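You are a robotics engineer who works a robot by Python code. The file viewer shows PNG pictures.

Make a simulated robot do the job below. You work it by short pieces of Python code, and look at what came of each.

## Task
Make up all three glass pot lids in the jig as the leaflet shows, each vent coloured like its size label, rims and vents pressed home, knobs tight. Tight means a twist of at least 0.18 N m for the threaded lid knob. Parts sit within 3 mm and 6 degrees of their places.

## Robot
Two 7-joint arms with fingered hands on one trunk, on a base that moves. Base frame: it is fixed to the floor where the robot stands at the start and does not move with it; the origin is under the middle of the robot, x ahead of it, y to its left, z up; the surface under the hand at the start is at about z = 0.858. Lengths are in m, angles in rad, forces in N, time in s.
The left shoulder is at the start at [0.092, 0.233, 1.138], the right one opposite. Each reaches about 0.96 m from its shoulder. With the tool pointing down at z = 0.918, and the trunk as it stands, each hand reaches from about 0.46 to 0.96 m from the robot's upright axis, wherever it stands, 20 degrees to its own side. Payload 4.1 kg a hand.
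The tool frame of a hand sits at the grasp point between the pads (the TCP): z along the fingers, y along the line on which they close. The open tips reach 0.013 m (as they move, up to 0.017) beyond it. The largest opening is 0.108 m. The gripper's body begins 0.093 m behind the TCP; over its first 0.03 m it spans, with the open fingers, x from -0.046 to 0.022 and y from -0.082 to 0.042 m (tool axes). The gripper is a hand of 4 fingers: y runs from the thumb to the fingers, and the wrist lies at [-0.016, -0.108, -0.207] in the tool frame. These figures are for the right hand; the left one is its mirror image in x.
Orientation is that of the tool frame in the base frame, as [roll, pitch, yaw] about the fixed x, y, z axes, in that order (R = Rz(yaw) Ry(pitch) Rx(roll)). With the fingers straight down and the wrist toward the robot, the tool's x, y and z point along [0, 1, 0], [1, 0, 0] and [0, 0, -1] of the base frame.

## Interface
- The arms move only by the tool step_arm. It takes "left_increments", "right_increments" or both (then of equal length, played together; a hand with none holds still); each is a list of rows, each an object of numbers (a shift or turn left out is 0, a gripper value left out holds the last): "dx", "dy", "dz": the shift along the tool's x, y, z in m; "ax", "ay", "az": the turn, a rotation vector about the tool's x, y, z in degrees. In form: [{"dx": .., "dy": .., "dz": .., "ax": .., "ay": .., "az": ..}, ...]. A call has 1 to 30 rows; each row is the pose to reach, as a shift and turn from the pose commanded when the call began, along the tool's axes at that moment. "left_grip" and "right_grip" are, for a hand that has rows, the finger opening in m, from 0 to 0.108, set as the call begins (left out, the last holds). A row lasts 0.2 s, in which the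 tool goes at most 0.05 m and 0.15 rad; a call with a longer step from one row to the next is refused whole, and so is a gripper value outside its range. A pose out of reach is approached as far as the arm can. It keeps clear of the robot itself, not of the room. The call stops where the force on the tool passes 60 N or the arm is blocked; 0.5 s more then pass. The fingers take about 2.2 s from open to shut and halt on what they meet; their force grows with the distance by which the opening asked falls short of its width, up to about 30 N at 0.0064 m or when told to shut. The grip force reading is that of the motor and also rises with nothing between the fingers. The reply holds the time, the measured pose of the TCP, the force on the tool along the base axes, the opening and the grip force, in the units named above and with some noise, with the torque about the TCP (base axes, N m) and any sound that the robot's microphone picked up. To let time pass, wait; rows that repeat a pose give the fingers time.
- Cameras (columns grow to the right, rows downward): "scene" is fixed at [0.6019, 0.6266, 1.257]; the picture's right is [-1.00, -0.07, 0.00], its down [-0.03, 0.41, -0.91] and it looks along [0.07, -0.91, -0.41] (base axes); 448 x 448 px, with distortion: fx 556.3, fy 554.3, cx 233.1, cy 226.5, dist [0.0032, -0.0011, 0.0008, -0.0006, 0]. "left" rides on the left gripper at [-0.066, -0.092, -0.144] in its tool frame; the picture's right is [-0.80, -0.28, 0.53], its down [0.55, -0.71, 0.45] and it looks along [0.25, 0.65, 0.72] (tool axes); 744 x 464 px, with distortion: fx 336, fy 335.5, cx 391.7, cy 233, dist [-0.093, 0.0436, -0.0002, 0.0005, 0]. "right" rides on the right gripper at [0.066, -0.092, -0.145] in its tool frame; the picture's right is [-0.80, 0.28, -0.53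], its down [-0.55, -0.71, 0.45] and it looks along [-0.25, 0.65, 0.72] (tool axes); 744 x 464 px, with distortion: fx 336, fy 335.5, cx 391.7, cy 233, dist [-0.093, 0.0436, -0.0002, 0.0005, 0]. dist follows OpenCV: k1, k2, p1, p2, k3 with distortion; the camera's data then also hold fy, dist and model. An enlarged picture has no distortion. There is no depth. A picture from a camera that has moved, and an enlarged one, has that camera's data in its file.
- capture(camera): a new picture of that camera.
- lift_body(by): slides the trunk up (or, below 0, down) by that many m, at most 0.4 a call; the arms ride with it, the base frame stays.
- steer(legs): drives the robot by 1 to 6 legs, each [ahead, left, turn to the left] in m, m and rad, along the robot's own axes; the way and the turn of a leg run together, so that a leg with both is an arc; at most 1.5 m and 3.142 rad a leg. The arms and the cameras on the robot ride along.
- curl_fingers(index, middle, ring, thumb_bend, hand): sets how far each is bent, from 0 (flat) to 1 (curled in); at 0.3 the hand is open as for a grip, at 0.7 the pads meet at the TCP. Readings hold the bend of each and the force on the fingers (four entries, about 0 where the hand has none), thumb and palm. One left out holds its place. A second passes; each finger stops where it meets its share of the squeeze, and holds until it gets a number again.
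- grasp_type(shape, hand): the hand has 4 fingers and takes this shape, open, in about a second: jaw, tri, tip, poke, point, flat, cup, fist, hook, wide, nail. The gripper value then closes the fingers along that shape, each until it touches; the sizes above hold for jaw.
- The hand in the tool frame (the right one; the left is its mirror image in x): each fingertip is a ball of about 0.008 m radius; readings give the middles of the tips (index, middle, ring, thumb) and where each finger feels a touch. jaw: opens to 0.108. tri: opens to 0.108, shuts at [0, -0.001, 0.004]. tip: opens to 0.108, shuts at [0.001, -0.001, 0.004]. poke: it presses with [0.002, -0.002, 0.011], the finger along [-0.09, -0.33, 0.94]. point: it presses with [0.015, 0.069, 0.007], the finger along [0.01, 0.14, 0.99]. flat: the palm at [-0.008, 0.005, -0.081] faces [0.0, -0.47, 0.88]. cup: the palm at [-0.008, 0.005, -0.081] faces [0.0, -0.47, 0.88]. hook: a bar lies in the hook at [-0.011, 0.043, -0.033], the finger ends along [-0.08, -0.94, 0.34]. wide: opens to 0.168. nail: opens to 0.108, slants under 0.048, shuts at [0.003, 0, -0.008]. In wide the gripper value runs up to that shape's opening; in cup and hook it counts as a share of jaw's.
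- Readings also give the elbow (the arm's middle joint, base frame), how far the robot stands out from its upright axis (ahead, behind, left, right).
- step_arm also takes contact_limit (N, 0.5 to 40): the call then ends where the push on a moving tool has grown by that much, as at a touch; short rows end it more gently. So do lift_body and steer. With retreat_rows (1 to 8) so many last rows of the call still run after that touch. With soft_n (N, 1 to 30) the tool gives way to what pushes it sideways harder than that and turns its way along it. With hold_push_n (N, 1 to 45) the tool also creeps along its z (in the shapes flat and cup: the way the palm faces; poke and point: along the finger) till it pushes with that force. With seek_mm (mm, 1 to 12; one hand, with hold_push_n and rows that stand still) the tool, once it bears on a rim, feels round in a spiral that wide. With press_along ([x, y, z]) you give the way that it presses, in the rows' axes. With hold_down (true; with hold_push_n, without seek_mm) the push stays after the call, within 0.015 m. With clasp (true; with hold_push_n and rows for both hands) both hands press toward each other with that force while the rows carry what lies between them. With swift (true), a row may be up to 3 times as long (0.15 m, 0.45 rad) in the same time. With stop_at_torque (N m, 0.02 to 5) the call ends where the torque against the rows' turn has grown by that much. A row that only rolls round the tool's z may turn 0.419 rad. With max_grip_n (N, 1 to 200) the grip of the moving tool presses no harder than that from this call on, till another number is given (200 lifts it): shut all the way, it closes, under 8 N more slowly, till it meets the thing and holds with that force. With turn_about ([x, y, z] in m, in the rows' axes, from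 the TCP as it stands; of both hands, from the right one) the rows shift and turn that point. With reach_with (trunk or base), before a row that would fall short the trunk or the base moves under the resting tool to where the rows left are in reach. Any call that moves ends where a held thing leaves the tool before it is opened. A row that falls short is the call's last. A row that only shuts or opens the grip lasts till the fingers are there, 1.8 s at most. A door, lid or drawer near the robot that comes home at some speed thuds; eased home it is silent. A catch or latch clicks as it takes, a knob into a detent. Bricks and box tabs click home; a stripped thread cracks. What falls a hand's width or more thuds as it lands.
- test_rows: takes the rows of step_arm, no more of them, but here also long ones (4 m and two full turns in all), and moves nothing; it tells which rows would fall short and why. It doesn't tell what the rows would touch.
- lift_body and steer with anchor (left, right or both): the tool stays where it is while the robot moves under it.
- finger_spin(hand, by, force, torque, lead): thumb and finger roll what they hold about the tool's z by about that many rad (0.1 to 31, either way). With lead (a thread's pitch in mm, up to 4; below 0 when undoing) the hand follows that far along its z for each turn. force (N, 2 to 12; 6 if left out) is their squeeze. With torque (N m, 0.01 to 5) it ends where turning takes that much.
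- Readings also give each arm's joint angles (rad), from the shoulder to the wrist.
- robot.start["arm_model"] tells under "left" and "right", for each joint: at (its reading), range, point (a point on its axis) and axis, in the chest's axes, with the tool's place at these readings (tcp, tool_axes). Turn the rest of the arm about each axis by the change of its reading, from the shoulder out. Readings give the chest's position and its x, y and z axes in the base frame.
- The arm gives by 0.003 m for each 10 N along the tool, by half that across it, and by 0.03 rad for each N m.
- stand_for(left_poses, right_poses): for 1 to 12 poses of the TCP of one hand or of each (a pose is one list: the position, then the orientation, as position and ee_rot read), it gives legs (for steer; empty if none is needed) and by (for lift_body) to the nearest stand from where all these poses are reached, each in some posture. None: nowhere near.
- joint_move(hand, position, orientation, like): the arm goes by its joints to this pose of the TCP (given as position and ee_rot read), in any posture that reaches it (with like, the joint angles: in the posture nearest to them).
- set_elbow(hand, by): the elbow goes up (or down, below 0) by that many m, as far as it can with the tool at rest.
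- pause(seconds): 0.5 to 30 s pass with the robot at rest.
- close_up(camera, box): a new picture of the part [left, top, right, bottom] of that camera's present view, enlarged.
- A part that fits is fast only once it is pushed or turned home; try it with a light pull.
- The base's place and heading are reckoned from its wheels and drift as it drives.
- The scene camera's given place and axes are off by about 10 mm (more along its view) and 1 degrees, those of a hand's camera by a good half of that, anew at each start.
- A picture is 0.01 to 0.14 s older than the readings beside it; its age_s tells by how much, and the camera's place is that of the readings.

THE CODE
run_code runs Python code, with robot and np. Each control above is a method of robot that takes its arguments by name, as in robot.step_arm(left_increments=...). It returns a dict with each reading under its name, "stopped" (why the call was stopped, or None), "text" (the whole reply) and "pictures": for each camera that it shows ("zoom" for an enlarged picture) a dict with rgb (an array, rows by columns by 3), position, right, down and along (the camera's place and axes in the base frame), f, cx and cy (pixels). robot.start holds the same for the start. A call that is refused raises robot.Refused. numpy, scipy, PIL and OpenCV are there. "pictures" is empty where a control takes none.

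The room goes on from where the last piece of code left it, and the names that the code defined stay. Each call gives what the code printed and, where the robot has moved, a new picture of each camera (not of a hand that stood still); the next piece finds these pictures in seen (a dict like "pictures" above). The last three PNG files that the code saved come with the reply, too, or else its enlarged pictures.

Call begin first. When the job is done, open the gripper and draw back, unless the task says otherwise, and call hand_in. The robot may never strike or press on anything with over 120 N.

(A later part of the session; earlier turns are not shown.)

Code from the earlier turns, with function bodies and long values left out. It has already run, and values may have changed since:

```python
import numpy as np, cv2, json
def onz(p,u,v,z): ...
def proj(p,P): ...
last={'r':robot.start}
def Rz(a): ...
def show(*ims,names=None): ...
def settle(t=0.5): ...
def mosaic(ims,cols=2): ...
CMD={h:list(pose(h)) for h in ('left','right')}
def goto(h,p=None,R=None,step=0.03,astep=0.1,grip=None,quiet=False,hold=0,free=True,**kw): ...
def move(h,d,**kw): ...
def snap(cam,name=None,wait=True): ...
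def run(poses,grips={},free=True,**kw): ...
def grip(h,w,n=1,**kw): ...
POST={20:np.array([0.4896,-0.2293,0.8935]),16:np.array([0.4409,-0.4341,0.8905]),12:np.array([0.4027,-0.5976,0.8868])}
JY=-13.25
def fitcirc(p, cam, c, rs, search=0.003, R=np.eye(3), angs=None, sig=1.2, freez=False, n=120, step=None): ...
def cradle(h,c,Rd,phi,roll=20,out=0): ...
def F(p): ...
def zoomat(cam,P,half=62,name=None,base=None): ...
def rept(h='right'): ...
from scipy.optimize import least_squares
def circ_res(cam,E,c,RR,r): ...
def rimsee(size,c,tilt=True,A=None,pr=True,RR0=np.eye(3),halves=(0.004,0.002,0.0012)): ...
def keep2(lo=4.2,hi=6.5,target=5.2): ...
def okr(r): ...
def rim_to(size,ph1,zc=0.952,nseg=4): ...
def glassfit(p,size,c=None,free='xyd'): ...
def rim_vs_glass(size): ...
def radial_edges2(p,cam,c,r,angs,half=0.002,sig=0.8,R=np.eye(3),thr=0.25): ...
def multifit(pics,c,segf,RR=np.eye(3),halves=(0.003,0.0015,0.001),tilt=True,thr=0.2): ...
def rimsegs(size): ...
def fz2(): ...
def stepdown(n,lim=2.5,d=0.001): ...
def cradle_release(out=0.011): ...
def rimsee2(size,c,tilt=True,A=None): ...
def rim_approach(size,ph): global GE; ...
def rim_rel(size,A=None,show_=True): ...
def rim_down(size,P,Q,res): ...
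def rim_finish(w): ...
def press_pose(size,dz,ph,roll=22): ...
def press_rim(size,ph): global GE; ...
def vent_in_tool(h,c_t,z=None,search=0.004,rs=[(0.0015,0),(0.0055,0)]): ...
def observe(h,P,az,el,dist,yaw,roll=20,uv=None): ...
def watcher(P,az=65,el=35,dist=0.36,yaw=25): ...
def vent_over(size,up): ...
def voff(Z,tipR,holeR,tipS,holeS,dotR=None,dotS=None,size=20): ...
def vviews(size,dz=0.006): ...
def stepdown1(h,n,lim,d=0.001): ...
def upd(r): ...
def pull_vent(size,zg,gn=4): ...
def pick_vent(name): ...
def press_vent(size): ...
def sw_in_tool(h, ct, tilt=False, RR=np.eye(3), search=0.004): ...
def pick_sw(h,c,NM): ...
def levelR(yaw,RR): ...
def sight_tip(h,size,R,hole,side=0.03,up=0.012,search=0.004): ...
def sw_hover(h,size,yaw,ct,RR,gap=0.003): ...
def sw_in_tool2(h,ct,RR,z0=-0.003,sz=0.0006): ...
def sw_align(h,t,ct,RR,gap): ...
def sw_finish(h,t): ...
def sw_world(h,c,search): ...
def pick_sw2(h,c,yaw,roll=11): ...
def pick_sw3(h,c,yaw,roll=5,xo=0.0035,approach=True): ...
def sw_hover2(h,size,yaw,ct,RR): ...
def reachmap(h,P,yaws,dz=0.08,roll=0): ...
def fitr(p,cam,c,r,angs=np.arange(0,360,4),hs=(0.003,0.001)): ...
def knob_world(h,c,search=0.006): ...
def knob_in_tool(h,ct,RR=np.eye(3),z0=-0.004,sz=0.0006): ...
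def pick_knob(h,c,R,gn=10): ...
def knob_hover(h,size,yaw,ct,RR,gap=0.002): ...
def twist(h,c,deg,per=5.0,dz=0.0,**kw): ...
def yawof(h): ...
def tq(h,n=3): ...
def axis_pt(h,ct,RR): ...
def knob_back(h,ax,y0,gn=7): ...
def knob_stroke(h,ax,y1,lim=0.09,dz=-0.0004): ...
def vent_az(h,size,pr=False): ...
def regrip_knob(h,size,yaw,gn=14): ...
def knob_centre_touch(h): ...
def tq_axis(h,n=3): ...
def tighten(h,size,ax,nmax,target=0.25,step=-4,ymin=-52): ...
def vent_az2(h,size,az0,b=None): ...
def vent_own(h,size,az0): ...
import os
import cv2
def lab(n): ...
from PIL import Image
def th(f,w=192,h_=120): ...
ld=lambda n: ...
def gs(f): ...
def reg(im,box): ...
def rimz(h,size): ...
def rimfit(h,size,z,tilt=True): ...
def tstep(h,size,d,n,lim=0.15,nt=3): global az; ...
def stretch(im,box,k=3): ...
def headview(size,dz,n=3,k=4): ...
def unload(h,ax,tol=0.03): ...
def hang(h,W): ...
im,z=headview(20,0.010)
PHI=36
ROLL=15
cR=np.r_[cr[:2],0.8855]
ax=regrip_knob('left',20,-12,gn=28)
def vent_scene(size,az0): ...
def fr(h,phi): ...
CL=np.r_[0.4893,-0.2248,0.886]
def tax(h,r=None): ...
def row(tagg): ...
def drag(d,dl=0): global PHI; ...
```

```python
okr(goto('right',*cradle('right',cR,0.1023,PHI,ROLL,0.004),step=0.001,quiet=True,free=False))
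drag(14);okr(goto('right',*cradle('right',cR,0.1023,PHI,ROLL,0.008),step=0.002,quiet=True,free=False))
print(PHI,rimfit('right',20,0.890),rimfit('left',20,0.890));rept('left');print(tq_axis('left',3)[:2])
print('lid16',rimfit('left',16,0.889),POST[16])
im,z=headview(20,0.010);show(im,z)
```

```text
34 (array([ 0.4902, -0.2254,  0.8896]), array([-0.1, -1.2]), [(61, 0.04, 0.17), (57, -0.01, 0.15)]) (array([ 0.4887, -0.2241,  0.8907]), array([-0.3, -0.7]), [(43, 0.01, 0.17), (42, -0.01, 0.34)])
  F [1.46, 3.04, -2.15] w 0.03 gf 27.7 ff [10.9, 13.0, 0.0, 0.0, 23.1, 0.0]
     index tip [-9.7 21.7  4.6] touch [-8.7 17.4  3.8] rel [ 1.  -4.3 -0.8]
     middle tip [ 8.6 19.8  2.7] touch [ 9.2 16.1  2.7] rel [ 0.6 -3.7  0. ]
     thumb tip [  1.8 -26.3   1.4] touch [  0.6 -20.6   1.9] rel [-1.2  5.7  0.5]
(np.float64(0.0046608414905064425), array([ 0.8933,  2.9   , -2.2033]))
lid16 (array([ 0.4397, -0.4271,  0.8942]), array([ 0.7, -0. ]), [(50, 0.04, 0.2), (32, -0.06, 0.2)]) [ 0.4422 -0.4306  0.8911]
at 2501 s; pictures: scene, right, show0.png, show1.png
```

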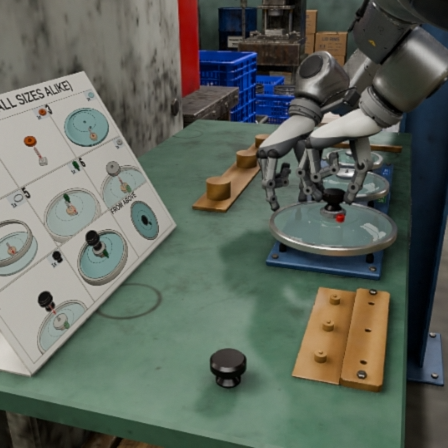

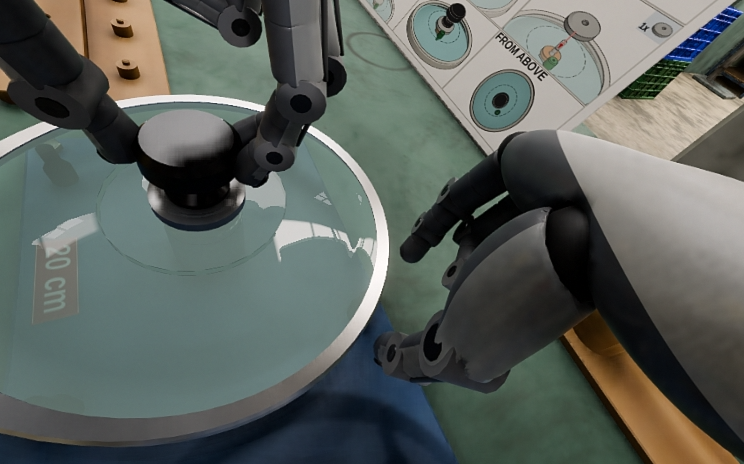

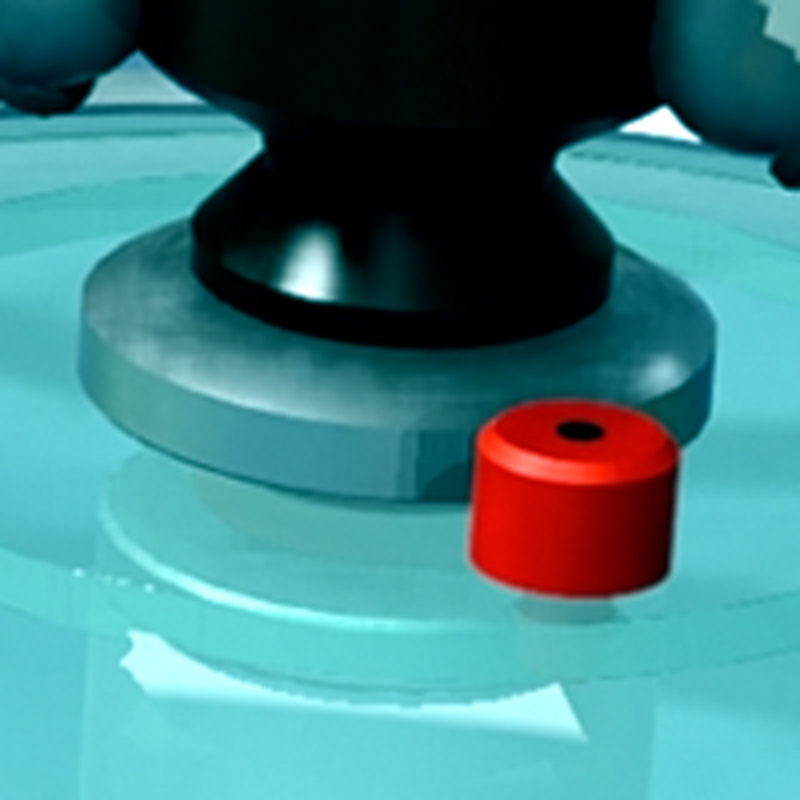

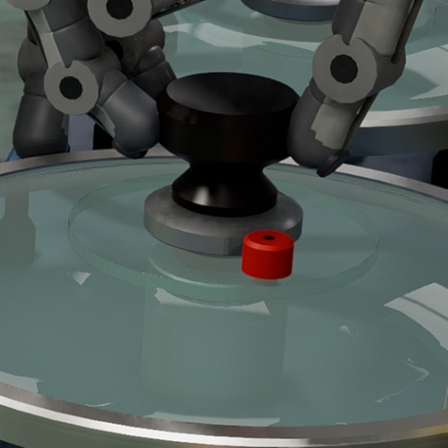

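```python
h='left'
twist(h,ax,2,per=1);move(h,[0,0,-0.001],quiet=True,free=False)
grip(h,0.048,n=2);grip(h,0.048,n=1);settle()
print(rimfit('right',20,0.889)[:2])
def vent_scene(size,az0,show_=False):
    ctr=np.r_[POST[size][:2],POST[size][2]+0.0168];z=zoomat('scene',ctr,40);cam=F(z)
    im=z['rgb'].astype(float);col={20:im[...,0]-im[...,1],16:im[...,1]-im[...,0]*1.5,12:im[...,2]-im[...,0]*1.5}[size];m=(col>22).astype(np.uint8)
    n,lab_,st,cen=cv2.connectedComponentsWithStats(m);k=1+np.argmax(st[1:,4]);u,v=st[k,0]+st[k,2]/2-0.5,st[k,1]+st[k,3]/2-0.5
    A=np.arange(az0-60,az0+60,0.25);U=np.array([proj(cam,ctr-[0,0,0.0045]+Rz(JY+a)@[0.031,0,0]) for a in A]);d=np.hypot(U[:,0]-u,(U[:,1]-v));return round(float(A[np.argmin(d)]),1)
print(vent_scene(20,-240))
ax=regrip_knob(h,20,-50,gn=26);az=-240
move(h,[0,0,-0.001],quiet=True,free=False)
for k in range(14):
    twist(h,ax,6,per=2);t0=tax(h);settle();t1=tax(h);settle();t2=tax(h);az=vent_scene(20,az)
    print(round(yawof(h)),np.round([t0,t1,t2],3),np.round(last['r']['left_mean force'],1),az)
```

```text
(array([ 0.4903, -0.2256,  0.8885]), array([-0.1, -0.3]))
-239.0
  knob [ 0.4894 -0.2251  0.9415] r 0.017 1.05 0.033 86 [ 0. -0.  0.]
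  F [0.14, 0.97, -0.33] w 0.0315 gf 18.2 ff [8.4, 7.1, 0.0, 0.0, 15.8, 0.1]
     index tip [-9.6 22.5  4.2] touch [-8.3 17.7  3.1] rel [ 1.3 -4.8 -1.1]
     middle tip [ 9.9 22.7  3.8] touch [ 8.5 17.4  4.5] rel [-1.4 -5.3  0.7]
     thumb tip [  1.9 -25.3   3.7] touch [  0.2 -20.3   3.4] rel [-1.7  5.  -0.3]
-44 [-0.26  -0.239 -0.259] [-0.4  2.5  0.2] -234.5
-38 [-0.57 -0.49 -0.53] [0.3 4.4 2.8] -234.0
-32 [-0.308 -0.178 -0.179] [-0.4  5.2  2.8] -228.8
-26 [-0.35  -0.309 -0.33 ] [0.  4.7 2.4] -224.6
-20 [-0.399 -0.359 -0.369] [-0.8  4.9  2.3] -222.4
-14 [-0.39 -0.43 -0.39] [-0.2  0.9  3. ] -225.1
-8 [-0.523 -0.492 -0.503] [-2.9 -0.4  3.3] -225.1
-2 [-0.541 -0.462 -0.432] [-2.2 -1.6  3.1] -223.9
4 [-0.462 -0.482 -0.432] [-2.2  0.9  3.7] -223.1
10 [-0.471 -0.44  -0.371] [-0.6  0.5  3.5] -222.4
16 [-0.431 -0.41  -0.35 ] [-0.3  0.4  3.3] -221.6
22 [-0.43  -0.44  -0.371] [ 0.4 -2.7  0.8] -221.4
28 [-0.39 -0.37 -0.35] [-3.  -0.3  2.2] -221.1
34 [-0.398 -0.39  -0.41 ] [-0.4  0.2  3. ] -221.1
at 2544 s; pictures: scene, left, 4158_zoom.png, 4163_zoom.png, 4168_zoom.png
```

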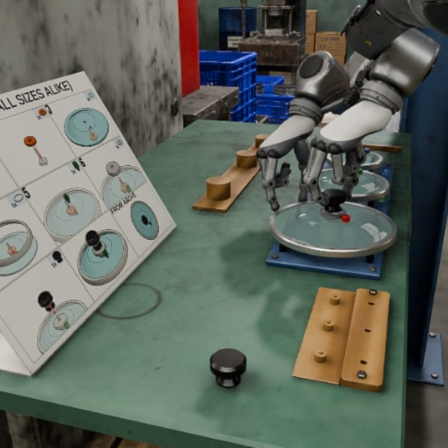

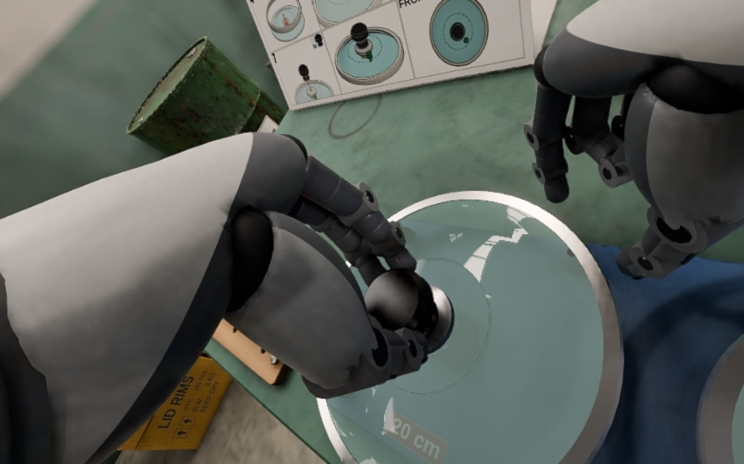

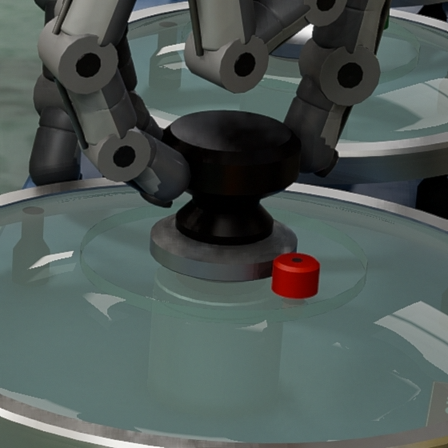

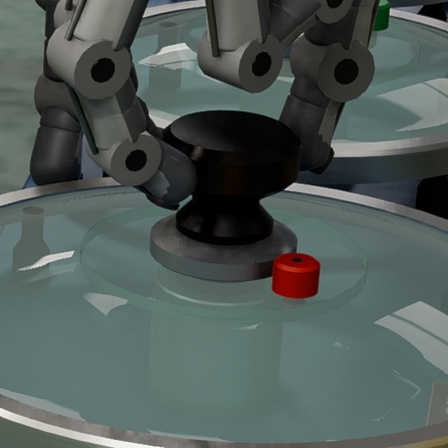

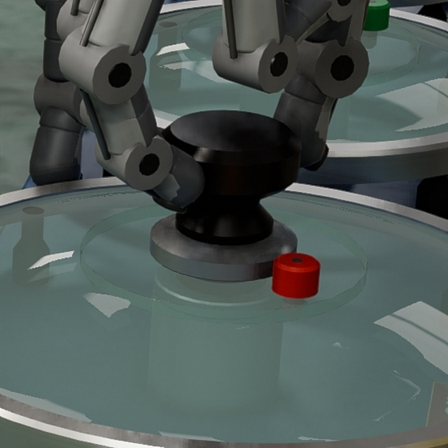

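```python
Zs=sorted([f for f in os.listdir('pics') if f.endswith('_zoom.png')],key=lambda s:int(s.split('_')[0]))
ims=[]
for f in Zs[-14:]:
    im=np.array(Image.open('pics/'+f).convert('RGB')).astype(float)[105:290,140:310]
    g=np.clip((im/70)**0.6*255,0,255).astype(np.uint8);g=cv2.resize(g,None,fx=2.25,fy=2.25,interpolation=cv2.INTER_CUBIC);cv2.putText(g,f[:4],(3,18),0,0.6,(255,0,0),2);ims.append(g)
show(mosaic(ims,5))
```

```text
at 2544 s; pictures: show0.png
```

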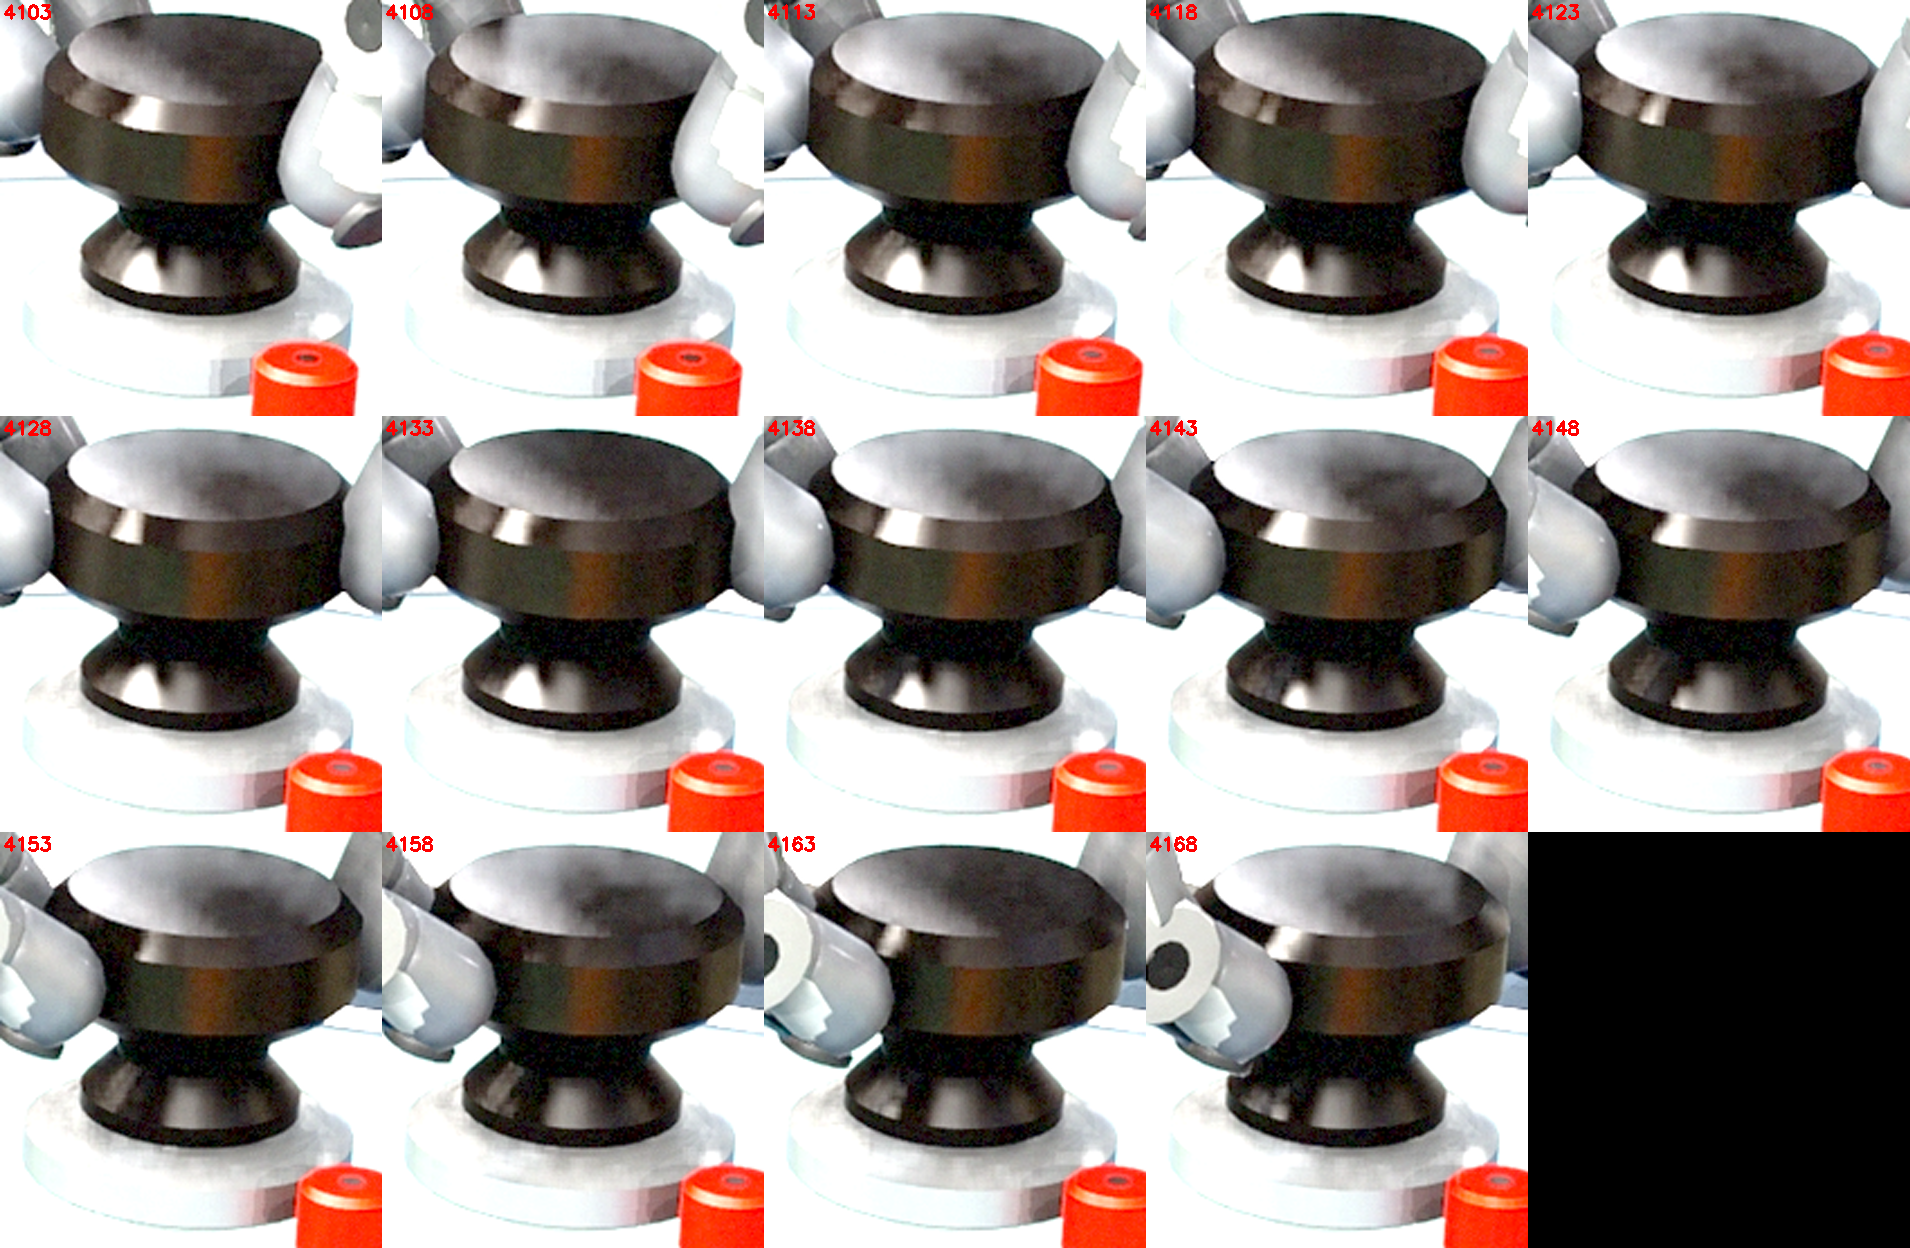

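```python
b=snap('right');ck=np.r_[cR[:2],0.9415];z=zoomat('right',ck-[0,0,0.012],70,base=b);show(z)
```

```text
at 2545 s; pictures: scene, show0.png
```

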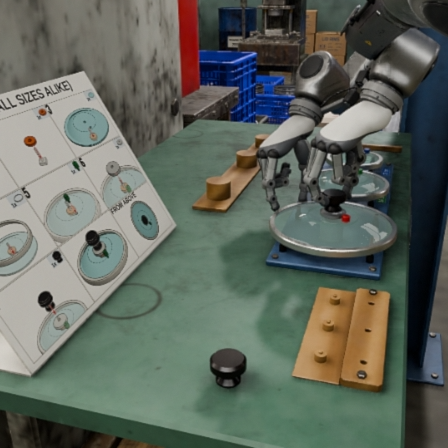

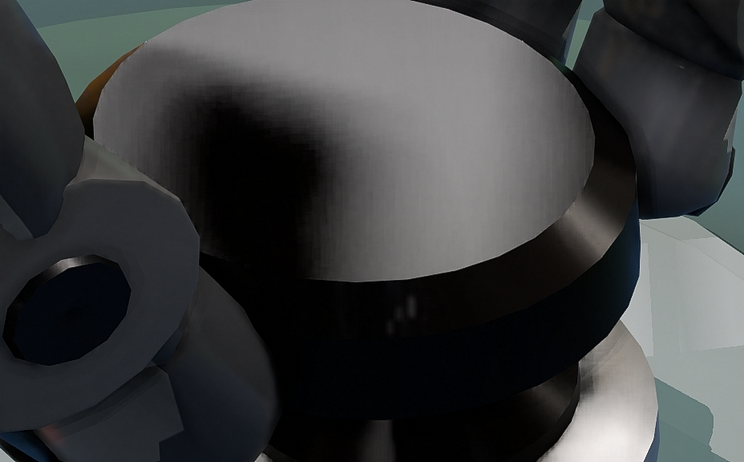

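```python
def polyphase(h,c,r,n=None,half=72,b=None,dbg=False):
    b=b or snap(h,wait=False);z=zoomat(h,c,half,base=b);cam=F(z)
    k,sc=fitcirc(z,cam,c,[(r,0)],0.002)
    E=radial_edges2(z,cam,k,r,np.arange(0,360,1.0),0.0006,thr=0.12)
    P=np.array([onz(cam,u,v,c[2]) for u,v in E])-k;a=np.arctan2(P[:,1],P[:,0]);rr=(np.hypot(P[:,0],P[:,1])-r)*1000
    def fit(n):
        A=np.c_[np.cos(n*a),np.sin(n*a),np.ones_like(a),np.cos(a),np.sin(a),np.cos(2*a),np.sin(2*a)]
        s=least_squares(lambda x:A@x-rr,np.zeros(7),loss='cauchy',f_scale=0.05);return np.hypot(*s.x[:2]),np.degrees(np.arctan2(s.x[1],s.x[0]))/n%(360/n),np.median(abs(s.fun))
    if n is None: return len(E),sorted([(round(fit(m)[0],3),m,round(fit(m)[1],1)) for m in range(12,49)])[::-1][:3]
    f=fit(n);return round(float(f[1]),1),round(float(f[0]),3)
print(polyphase('right',ck,0.017));print(polyphase('left',np.r_[ax[:2],0.9415],0.017))
```

```text
(323, [(np.float64(0.033), 32, np.float64(0.7)), (np.float64(0.016), 33, np.float64(0.8)), (np.float64(0.006), 30, np.float64(6.2))])
(291, [(np.float64(0.032), 32, np.float64(0.9)), (np.float64(0.018), 33, np.float64(10.5)), (np.float64(0.016), 31, np.float64(2.7))])
at 2545 s; pictures: 4175_zoom.png, 4177_zoom.png
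```

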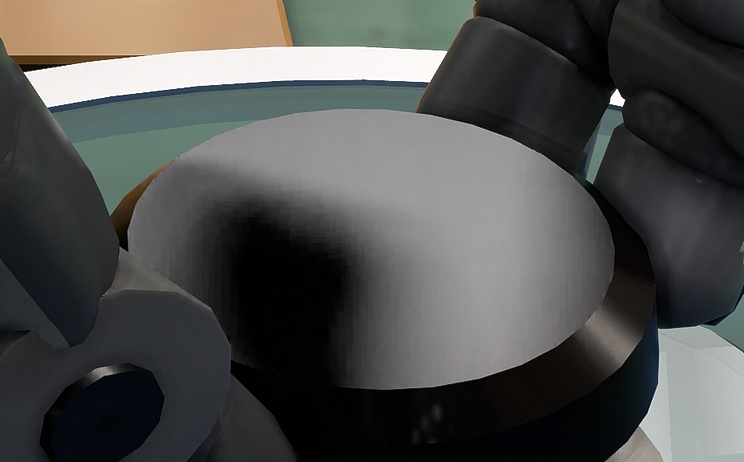

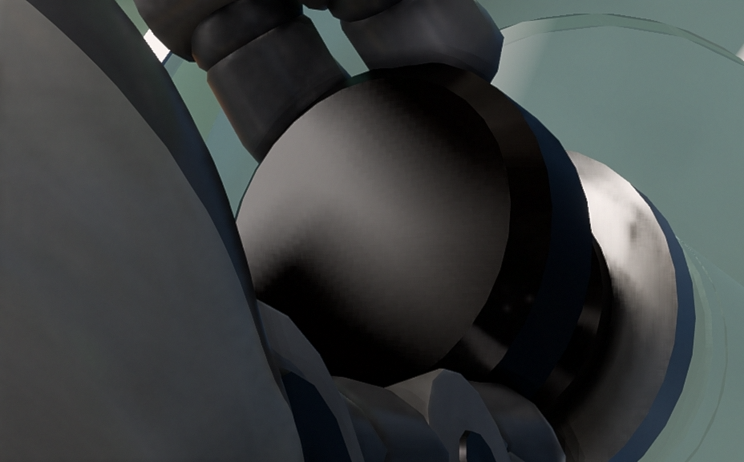

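```python
KN={'ph':None,'ang':0.0}
def kang(h,exp,cam=None,size=20):
    cam=cam or h;c=np.r_[ax[:2],POST[size][2]+0.0465]
    ph,amp=polyphase(cam,c,0.017,32)
    if KN['ph'] is not None:
        d=(ph-KN['ph']-exp+5.625)%11.25-5.625+exp;KN['ang']+=d
    KN['ph']=ph;return round(KN['ang'],1),amp
def kstep(h,size,d,n,lim=0.6,dz=0):
    global az
    for k in range(n):
        twist(h,ax,d,per=1.4,dz=dz);t0=tax(h);settle();t1=tax(h);ka=kang(h,d*0.5,size=size);t2=tax(h)
        try: az=vent_scene(size,az)
        except Exception: pass
        print(round(yawof(h)),np.round([t0,t1],3),np.round(last['r'][h+'_mean force'],1),'knob',ka,'vent',az,'gf',last['r'][h+'_gripper_force'])
        if abs(t0+t1)/2>lim: break
print(kang(h,0),tax(h));kstep(h,20,3,3);kstep(h,20,-4,5)
```

```text
(0.0, 0.028) -0.369138
37 [-0.358 -0.379] [0.2 0.6 2.6] knob (2.9, 0.029) vent -220.6 gf 26.2
40 [-0.351 -0.41 ] [ 1.  -0.3  2.7] knob (6.7, 0.032) vent -220.1 gf 26.1
43 [-0.339 -0.318] [-0.3  1.3 -0.1] knob (10.1, 0.032) vent -220.1 gf 26.0
39 [-0.028 -0.049] [-0.5  0.9 -0.1] knob (9.5, 0.035) vent -220.4 gf 26.1
35 [0.1   0.099] [-0.  -0.4  2.6] knob (6.3, 0.035) vent -223.1 gf 25.4
31 [0.14  0.129] [-0.5 -0.5  3.1] knob (3.0, 0.033) vent -226.6 gf 25.9
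27 [0.278 0.279] [ 0.3 -3.   2.6] knob (0.6, 0.033) vent -228.9 gf 26.3
23 [0.425 0.366] [-1.  -3.4  1. ] knob (-1.9, 0.03) vent -229.6 gf 25.9
at 2556 s; pictures: scene, left, 4221_zoom.png, 4225_zoom.png, 4227_zoom.png
```

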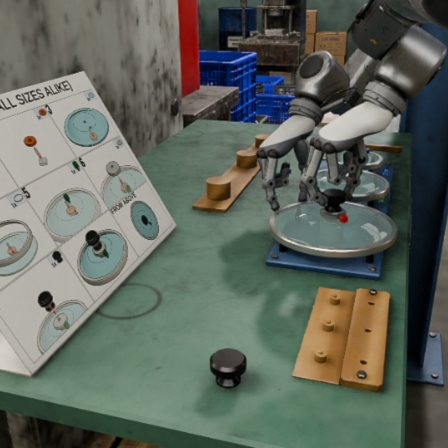

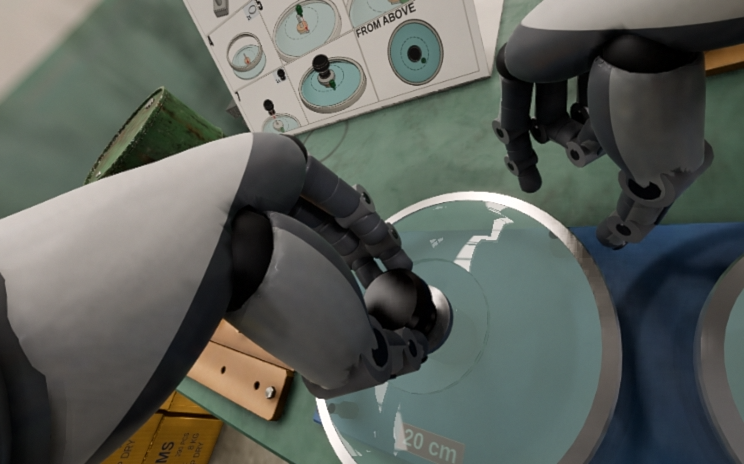

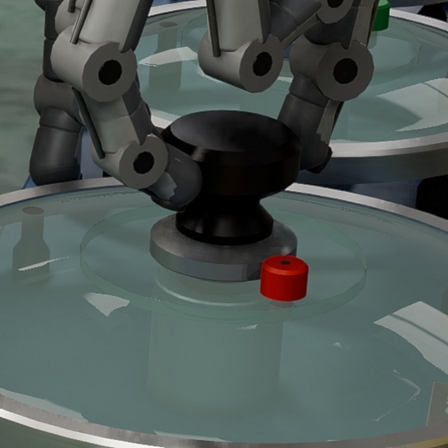

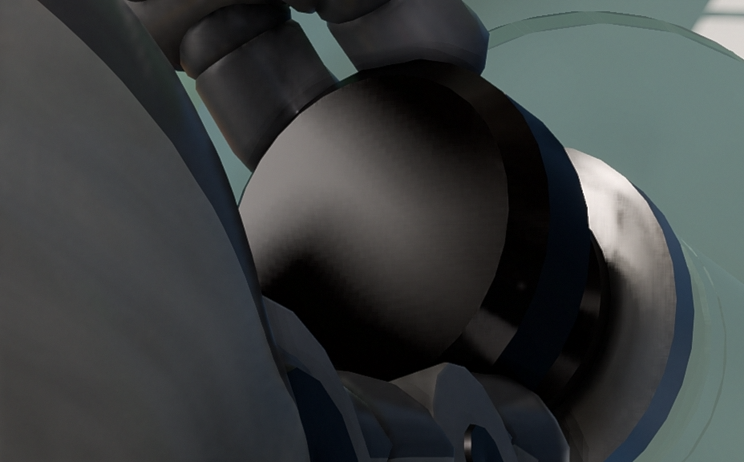

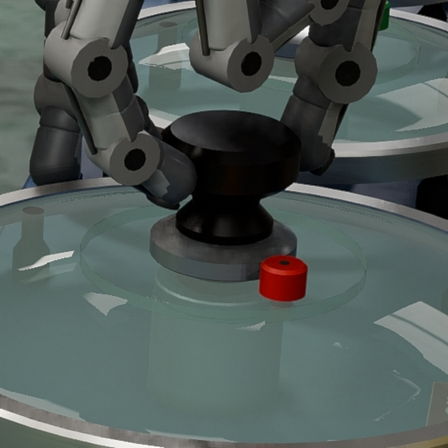

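```python
twist(h,ax,5,per=1.5);print(tax(h),kang(h,2))
hang(h,3.8);print(rimfit('right',20,0.889)[:2],kang(h,0))
kstep(h,20,4,4,lim=0.5);print(rimfit('right',20,0.889)[:2])
kstep(h,20,-4,12,lim=0.5);print(rimfit('right',20,0.889)[:2])
```

```text
0.05465999999999997 (-1.0, 0.032)
  hang 7 [-2.7 -0.8 -3.6]
(array([ 0.4902, -0.2246,  0.8887]), array([ 0.2, -0.2])) (-1.1, 0.028)
32 [0.021 0.05 ] [-0.2  0.3 -4.4] knob (0.7, 0.045) vent -225.6 gf 25.7
36 [0.009 0.01 ] [-0.3  0.6 -4.4] knob (5.2, 0.028) vent -220.1 gf 26.3
40 [-0.238 -0.26 ] [-0.5  0.3 -6.2] knob (7.4, 0.036) vent -218.1 gf 26.5
44 [-0.34 -0.34] [-0.3  0.2 -3.4] knob (10.3, 0.031) vent -217.4 gf 26.2
(array([ 0.4901, -0.2246,  0.8911]), array([0.5, 0.1]))
40 [-0.021 -0.062] [-0.8  0.2 -5.4] knob (9.5, 0.021) vent -218.4 gf 26.5
36 [-0.011 -0.022] [-0.7 -0.4 -4.2] knob (6.7, 0.019) vent -223.6 gf 25.7
32 [0.018 0.019] [-0.8 -0.1 -5.2] knob (1.5, 0.028) vent -228.1 gf 25.9
28 [0.217 0.269] [-1.3  0.2 -6.4] knob (-3.9, 0.053) vent -228.9 gf 25.9
24 [0.369 0.399] [-0.9  0.3 -6. ] knob (-7.6, 0.134) vent -229.1 gf 26.0
20 [0.406 0.399] [-1.3  0.2 -5.6] knob (-4.2, 0.025) vent -229.6 gf 25.8
16 [0.426 0.387] [-0.5 -2.1 -5.5] knob (-4.7, 0.049) vent -229.9 gf 25.9
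12 [0.405 0.425] [-2.3 -1.7 -5.4] knob (-10.0, 0.071) vent -230.1 gf 26.2
8 [0.267 0.268] [-1.5 -0.5 -6.2] knob (-16.0, 0.063) vent -231.4 gf 26.4
4 [0.169 0.118] [-1.7  0.  -5.4] knob (-17.8, 0.039) vent -235.1 gf 25.8
0 [0.237 0.188] [-1.9 -1.2 -3.4] knob (-22.2, 0.052) vent -238.1 gf 26.3
-4 [0.289 0.268] [-2.4 -0.5 -3.3] knob (-24.7, 0.08) vent -240.6 gf 26.2
(array([ 0.4904, -0.2246,  0.8912]), array([1.3, 1. ]))
at 2600 s; pictures: scene, left, 4351_zoom.png, 4355_zoom.png, 4357_zoom.png
```

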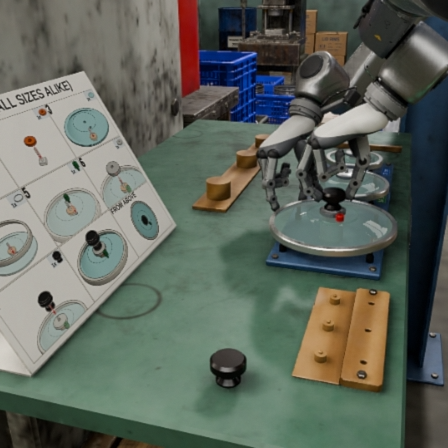

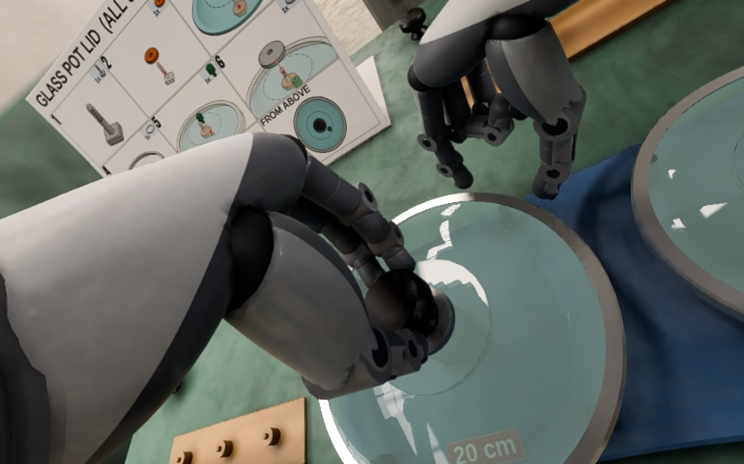

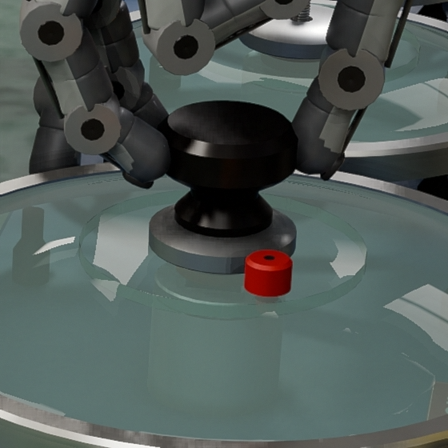

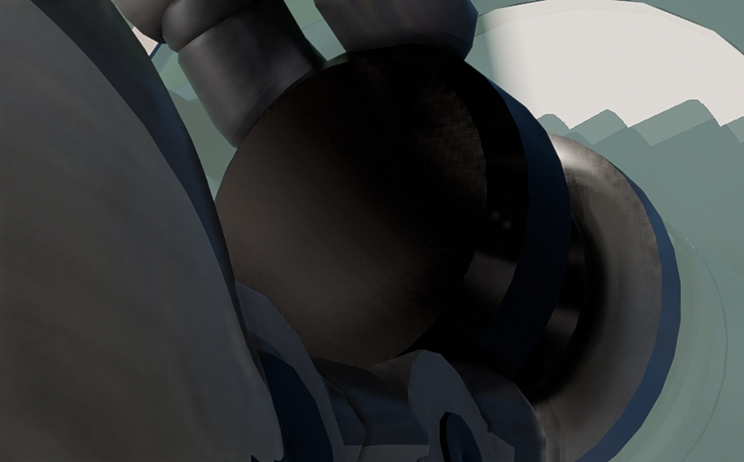

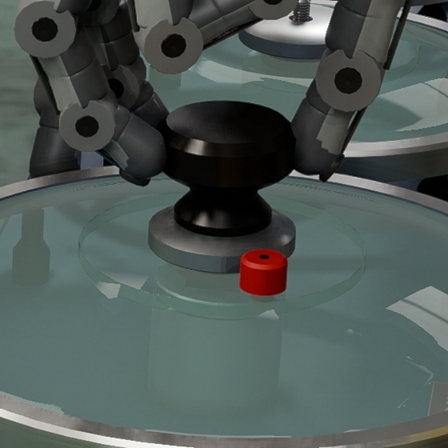

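```python
twist(h,ax,3,per=1.5);print(tax(h),vent_scene(20,-240))
move(h,[0,0,0.016],step=0.002,quiet=True,free=False);print(tq_axis(h,2)[:2],rimfit('right',20,0.906)[:2])
Ph=POST[20]+[0,0,0.018]
zm=np.mean([zoomat('scene',Ph,37)['rgb'].astype(float) for k in range(4)],0)
b=snap('right');z=zoomat('right',POST[20]+[0,0,0.010],62,base=b)
show(cv2.resize(stretch(zm,(160,235,290,300)),None,fx=2,fy=2,interpolation=cv2.INTER_CUBIC),stretch(z['rgb'].astype(float),(200,260,560,440)))
```

```text
0.04936000000000001 -239.5
(np.float64(0.008677045162331636), array([-0.315, -0.185, -4.69 ])) (array([ 0.4905, -0.2239,  0.907 ]), array([0.7, 0.8]))
at 2606 s; pictures: scene, left, show0.png, show1.png
```

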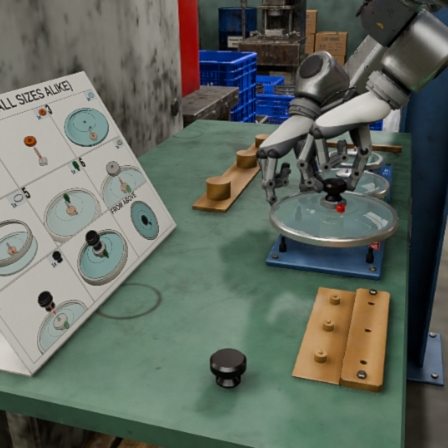

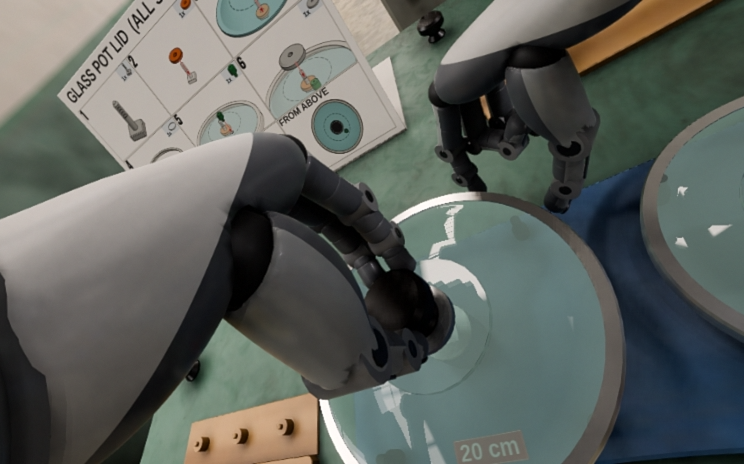

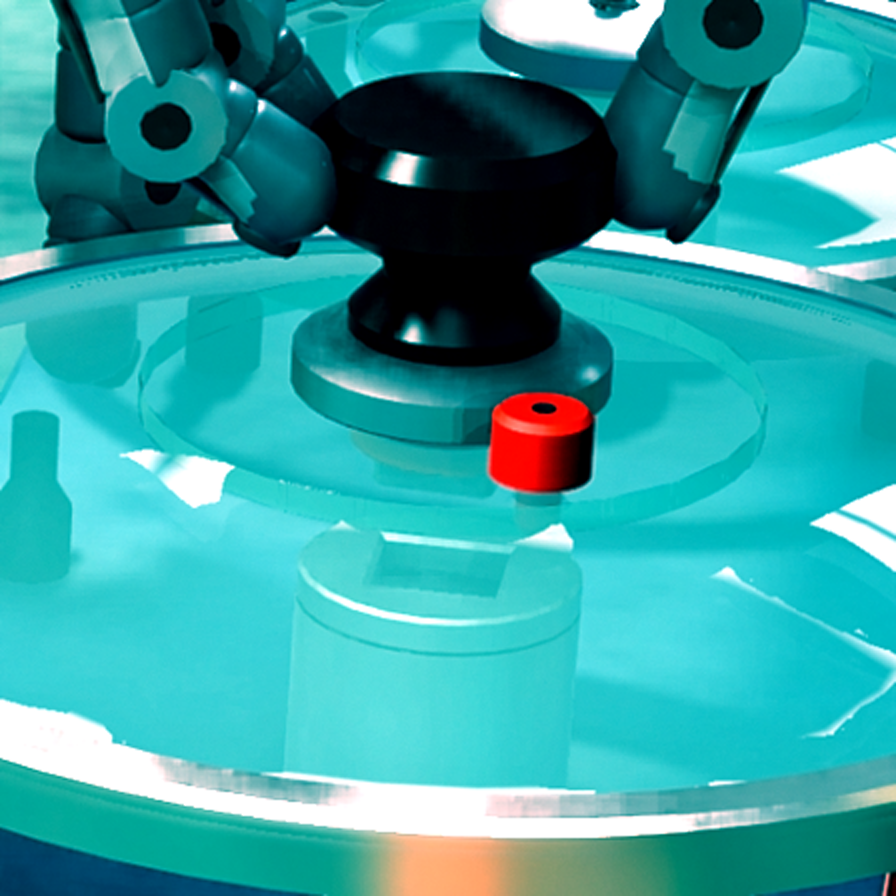

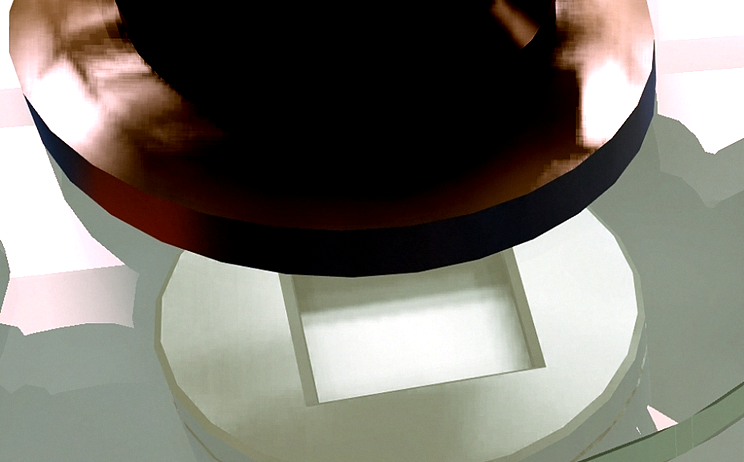

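```python
def hv(zm,box=(172,228,240,256),cropb=(150,200,300,320),k=6):
    x0,y0,x1,y1=box;g=zm.mean(2);a=g[y0:y1,x0:x1];lo,hi=np.percentile(a,[1,99]);m=(lo+hi)/2;w=(hi-lo)*0.9
    g=np.clip((g-(m-w))/(2*w)*255,0,255).astype(np.uint8);x0,y0,x1,y1=cropb;g=cv2.resize(g[y0:y1,x0:x1],None,fx=k,fy=k,interpolation=cv2.INTER_CUBIC);return np.dstack([g]*3)
show(hv(zm))
```

```text
at 2606 s; pictures: show0.png
```

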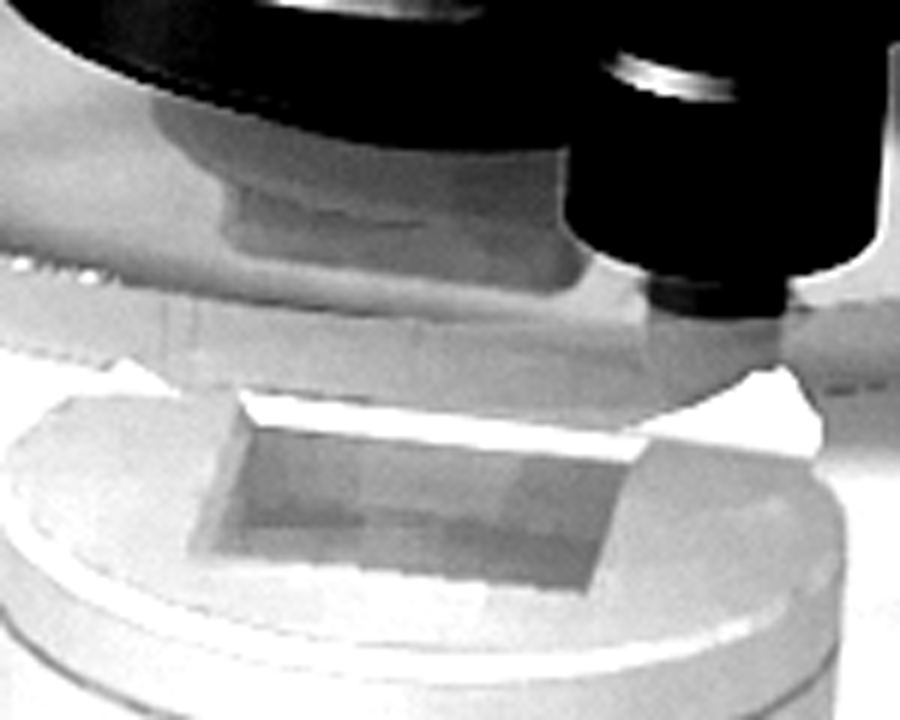

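```python
REST={'right':np.array([0.4902,-0.2255,0.8887]),'left':np.array([0.4893,-0.2250,0.8899])}
def reseat(h,size,cam,rest,zlift,W=4.3):
    # zlift: present height of the lid over its seat
    global ax
    move(h,[0,0,0.0058-zlift],step=0.002,quiet=True,free=False)
    for it in range(2):
        o=[rimfit(cam,size,rest[2]+0.0058) for k in range(2)];c=np.mean([x[0] for x in o],0);tl=np.mean([x[1] for x in o],0)
        print('  at',((c-rest)*1000).round(1),'tilt',tl)
        d=np.r_[(rest-c)[:2],0];assert np.linalg.norm(d)<0.004
        if np.linalg.norm(d)<0.0004: break
        move(h,d,quiet=True,free=False);ax=ax+d
    z=c[2]-rest[2]
    for k in range(14):
        st=0.0008 if z>0.0045 else 0.0005
        move(h,[0,0,-st],quiet=True,free=False);T,Fm,rr=tq_axis(h,1);z=rimfit(cam,size,rest[2]+z-st)[0][2]-rest[2]
        print('  z',round(z*1000,1),'F',Fm.round(1),'T',round(T,3))
        if Fm[2]>-0.8: break
    return z
twist(h,ax,4,per=1.5)
z=reseat(h,20,'right',REST['right'],0.018);print(vent_scene(20,-235))
```

```text
at [0.7 1.4 6.3] tilt [0.8 0.7]
  at [ 0.1 -0.2  6.3] tilt [0.8 0.7]
  z 5.8 F [ 0.2  0.6 -4.1] T -0.019
  z 5.3 F [ 0.4  0.  -4.5] T 0.001
  z 4.2 F [-0.1  0.1 -4. ] T 0.01
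  z 4.4 F [-0.  -0.2 -3.4] T -0.0
  z 5.8 F [ 0.2  0.1 -1.1] T -0.009
  z 5.2 F [-0.1  0.2 -0.2] T 0.01
-233.2
at 2622 s; pictures: scene, left, 4417_zoom.png
```

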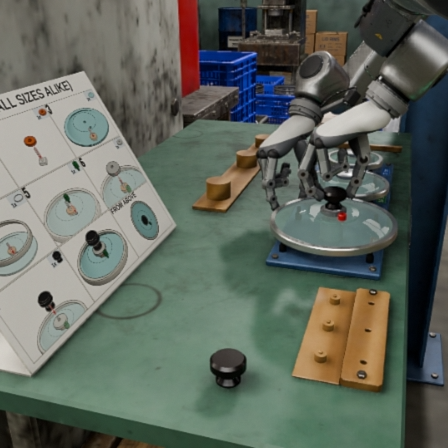

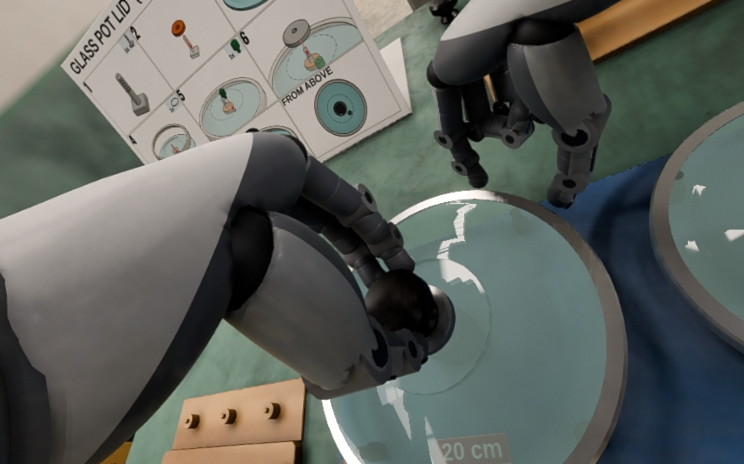

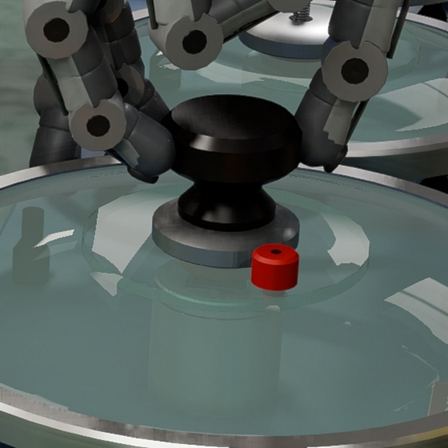

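```python
def wig(h,size,cam,rest,seq):
    for d in seq:
        twist(h,ax,d,per=1);T,Fm,rr=tq_axis(h,1);c=rimfit(cam,size,rest[2]+0.003)
        print('  yaw',round(yawof(h),1),'F',Fm.round(1),'T',round(T,3),((c[0]-rest)*1000).round(1),c[1])
        if Fm[2]<-2.2: return True
wig(h,20,'right',REST['right'],[2,2,2,2,-4,-4,-2,-2,-2])
```

```text
yaw 5.0 F [0.9 0.1 0.2] T 0.003 [-1.2 -0.6  4.3] [0.3 1.5]
  yaw 7.0 F [0.8 0.6 2.5] T 0.012 [-1.1 -0.7  4.1] [0.3 1.4]
  yaw 9.0 F [-0.4  0.1  2.3] T -0.031 [-0.8 -1.   4.7] [0.9 1.5]
  yaw 11.0 F [ 1.  -1.1  0.2] T -0.039 [-0.6 -1.   5. ] [0.7 2.1]
  yaw 7.0 F [0.5 0.4 0.2] T 0.003 [-0.6 -1.1  4.5] [0.7 1.7]
  yaw 3.0 F [0.2 0.1 0.2] T 0.031 [-0.4 -1.1  5.5] [1.4 2. ]
  yaw 1.0 F [0.1 0.2 0.1] T 0.041 [-0.2 -0.8  4.9] [1.2 1.9]
  yaw -1.0 F [ 0.   0.3 -0.2] T 0.03 [-0.2 -0.5  4.1] [0.9 1.4]
  yaw -3.0 F [-0.1  0.9  2.2] T -0.0 [-0.2 -0.5  4.2] [1.  1.4]
at 2640 s; pictures: scene, left
```

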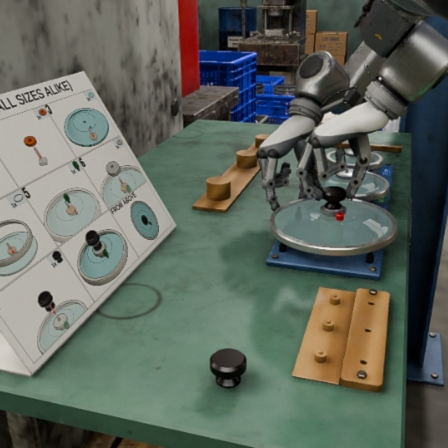

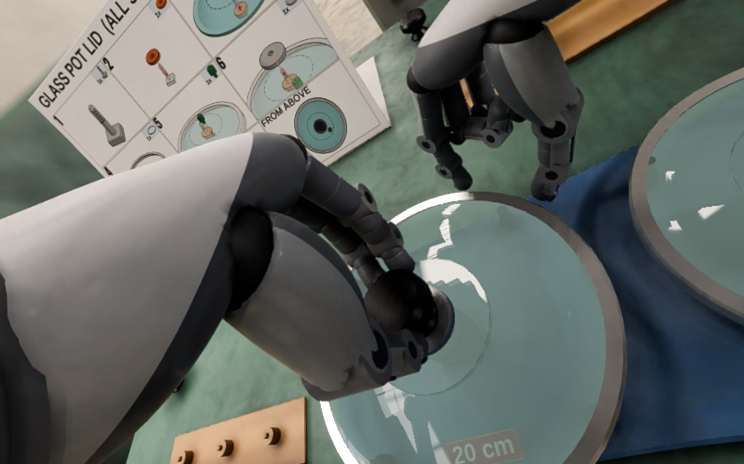

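```python
move(h,[0,0,0.019],step=0.002,quiet=True,free=False);print(tq_axis(h,2)[:2],rimfit('right',20,0.910)[:2])
def hshot(size,dz):
    Z=[zoomat('scene',POST[size]+[0,0,dz],37) for k in range(3)];return np.mean([z['rgb'].astype(float) for z in Z],0),Z[0]
ims=[];HS={}
for y in (14,42):
    twist(h,ax,y-yawof(h),per=3);settle();zm,z=hshot(20,0.021);HS[y]=(zm,z,rimfit('right',20,0.910));print(y,HS[y][2][:2]);ims.append(hv(zm,box=(172,228,240,256),cropb=(140,185,300,335)))
show(mosaic(ims))
```

```text
(np.float64(0.009597100900804904), array([-0.05 , -0.11 , -4.605])) (array([ 0.4893, -0.2256,  0.9103]), array([1.5, 0.2]))
14 (array([ 0.4884, -0.226 ,  0.9103]), array([1. , 0.7]))
42 (array([ 0.4891, -0.227 ,  0.9111]), array([0.8, 1.1]))
at 2650 s; pictures: scene, left, show0.png
```

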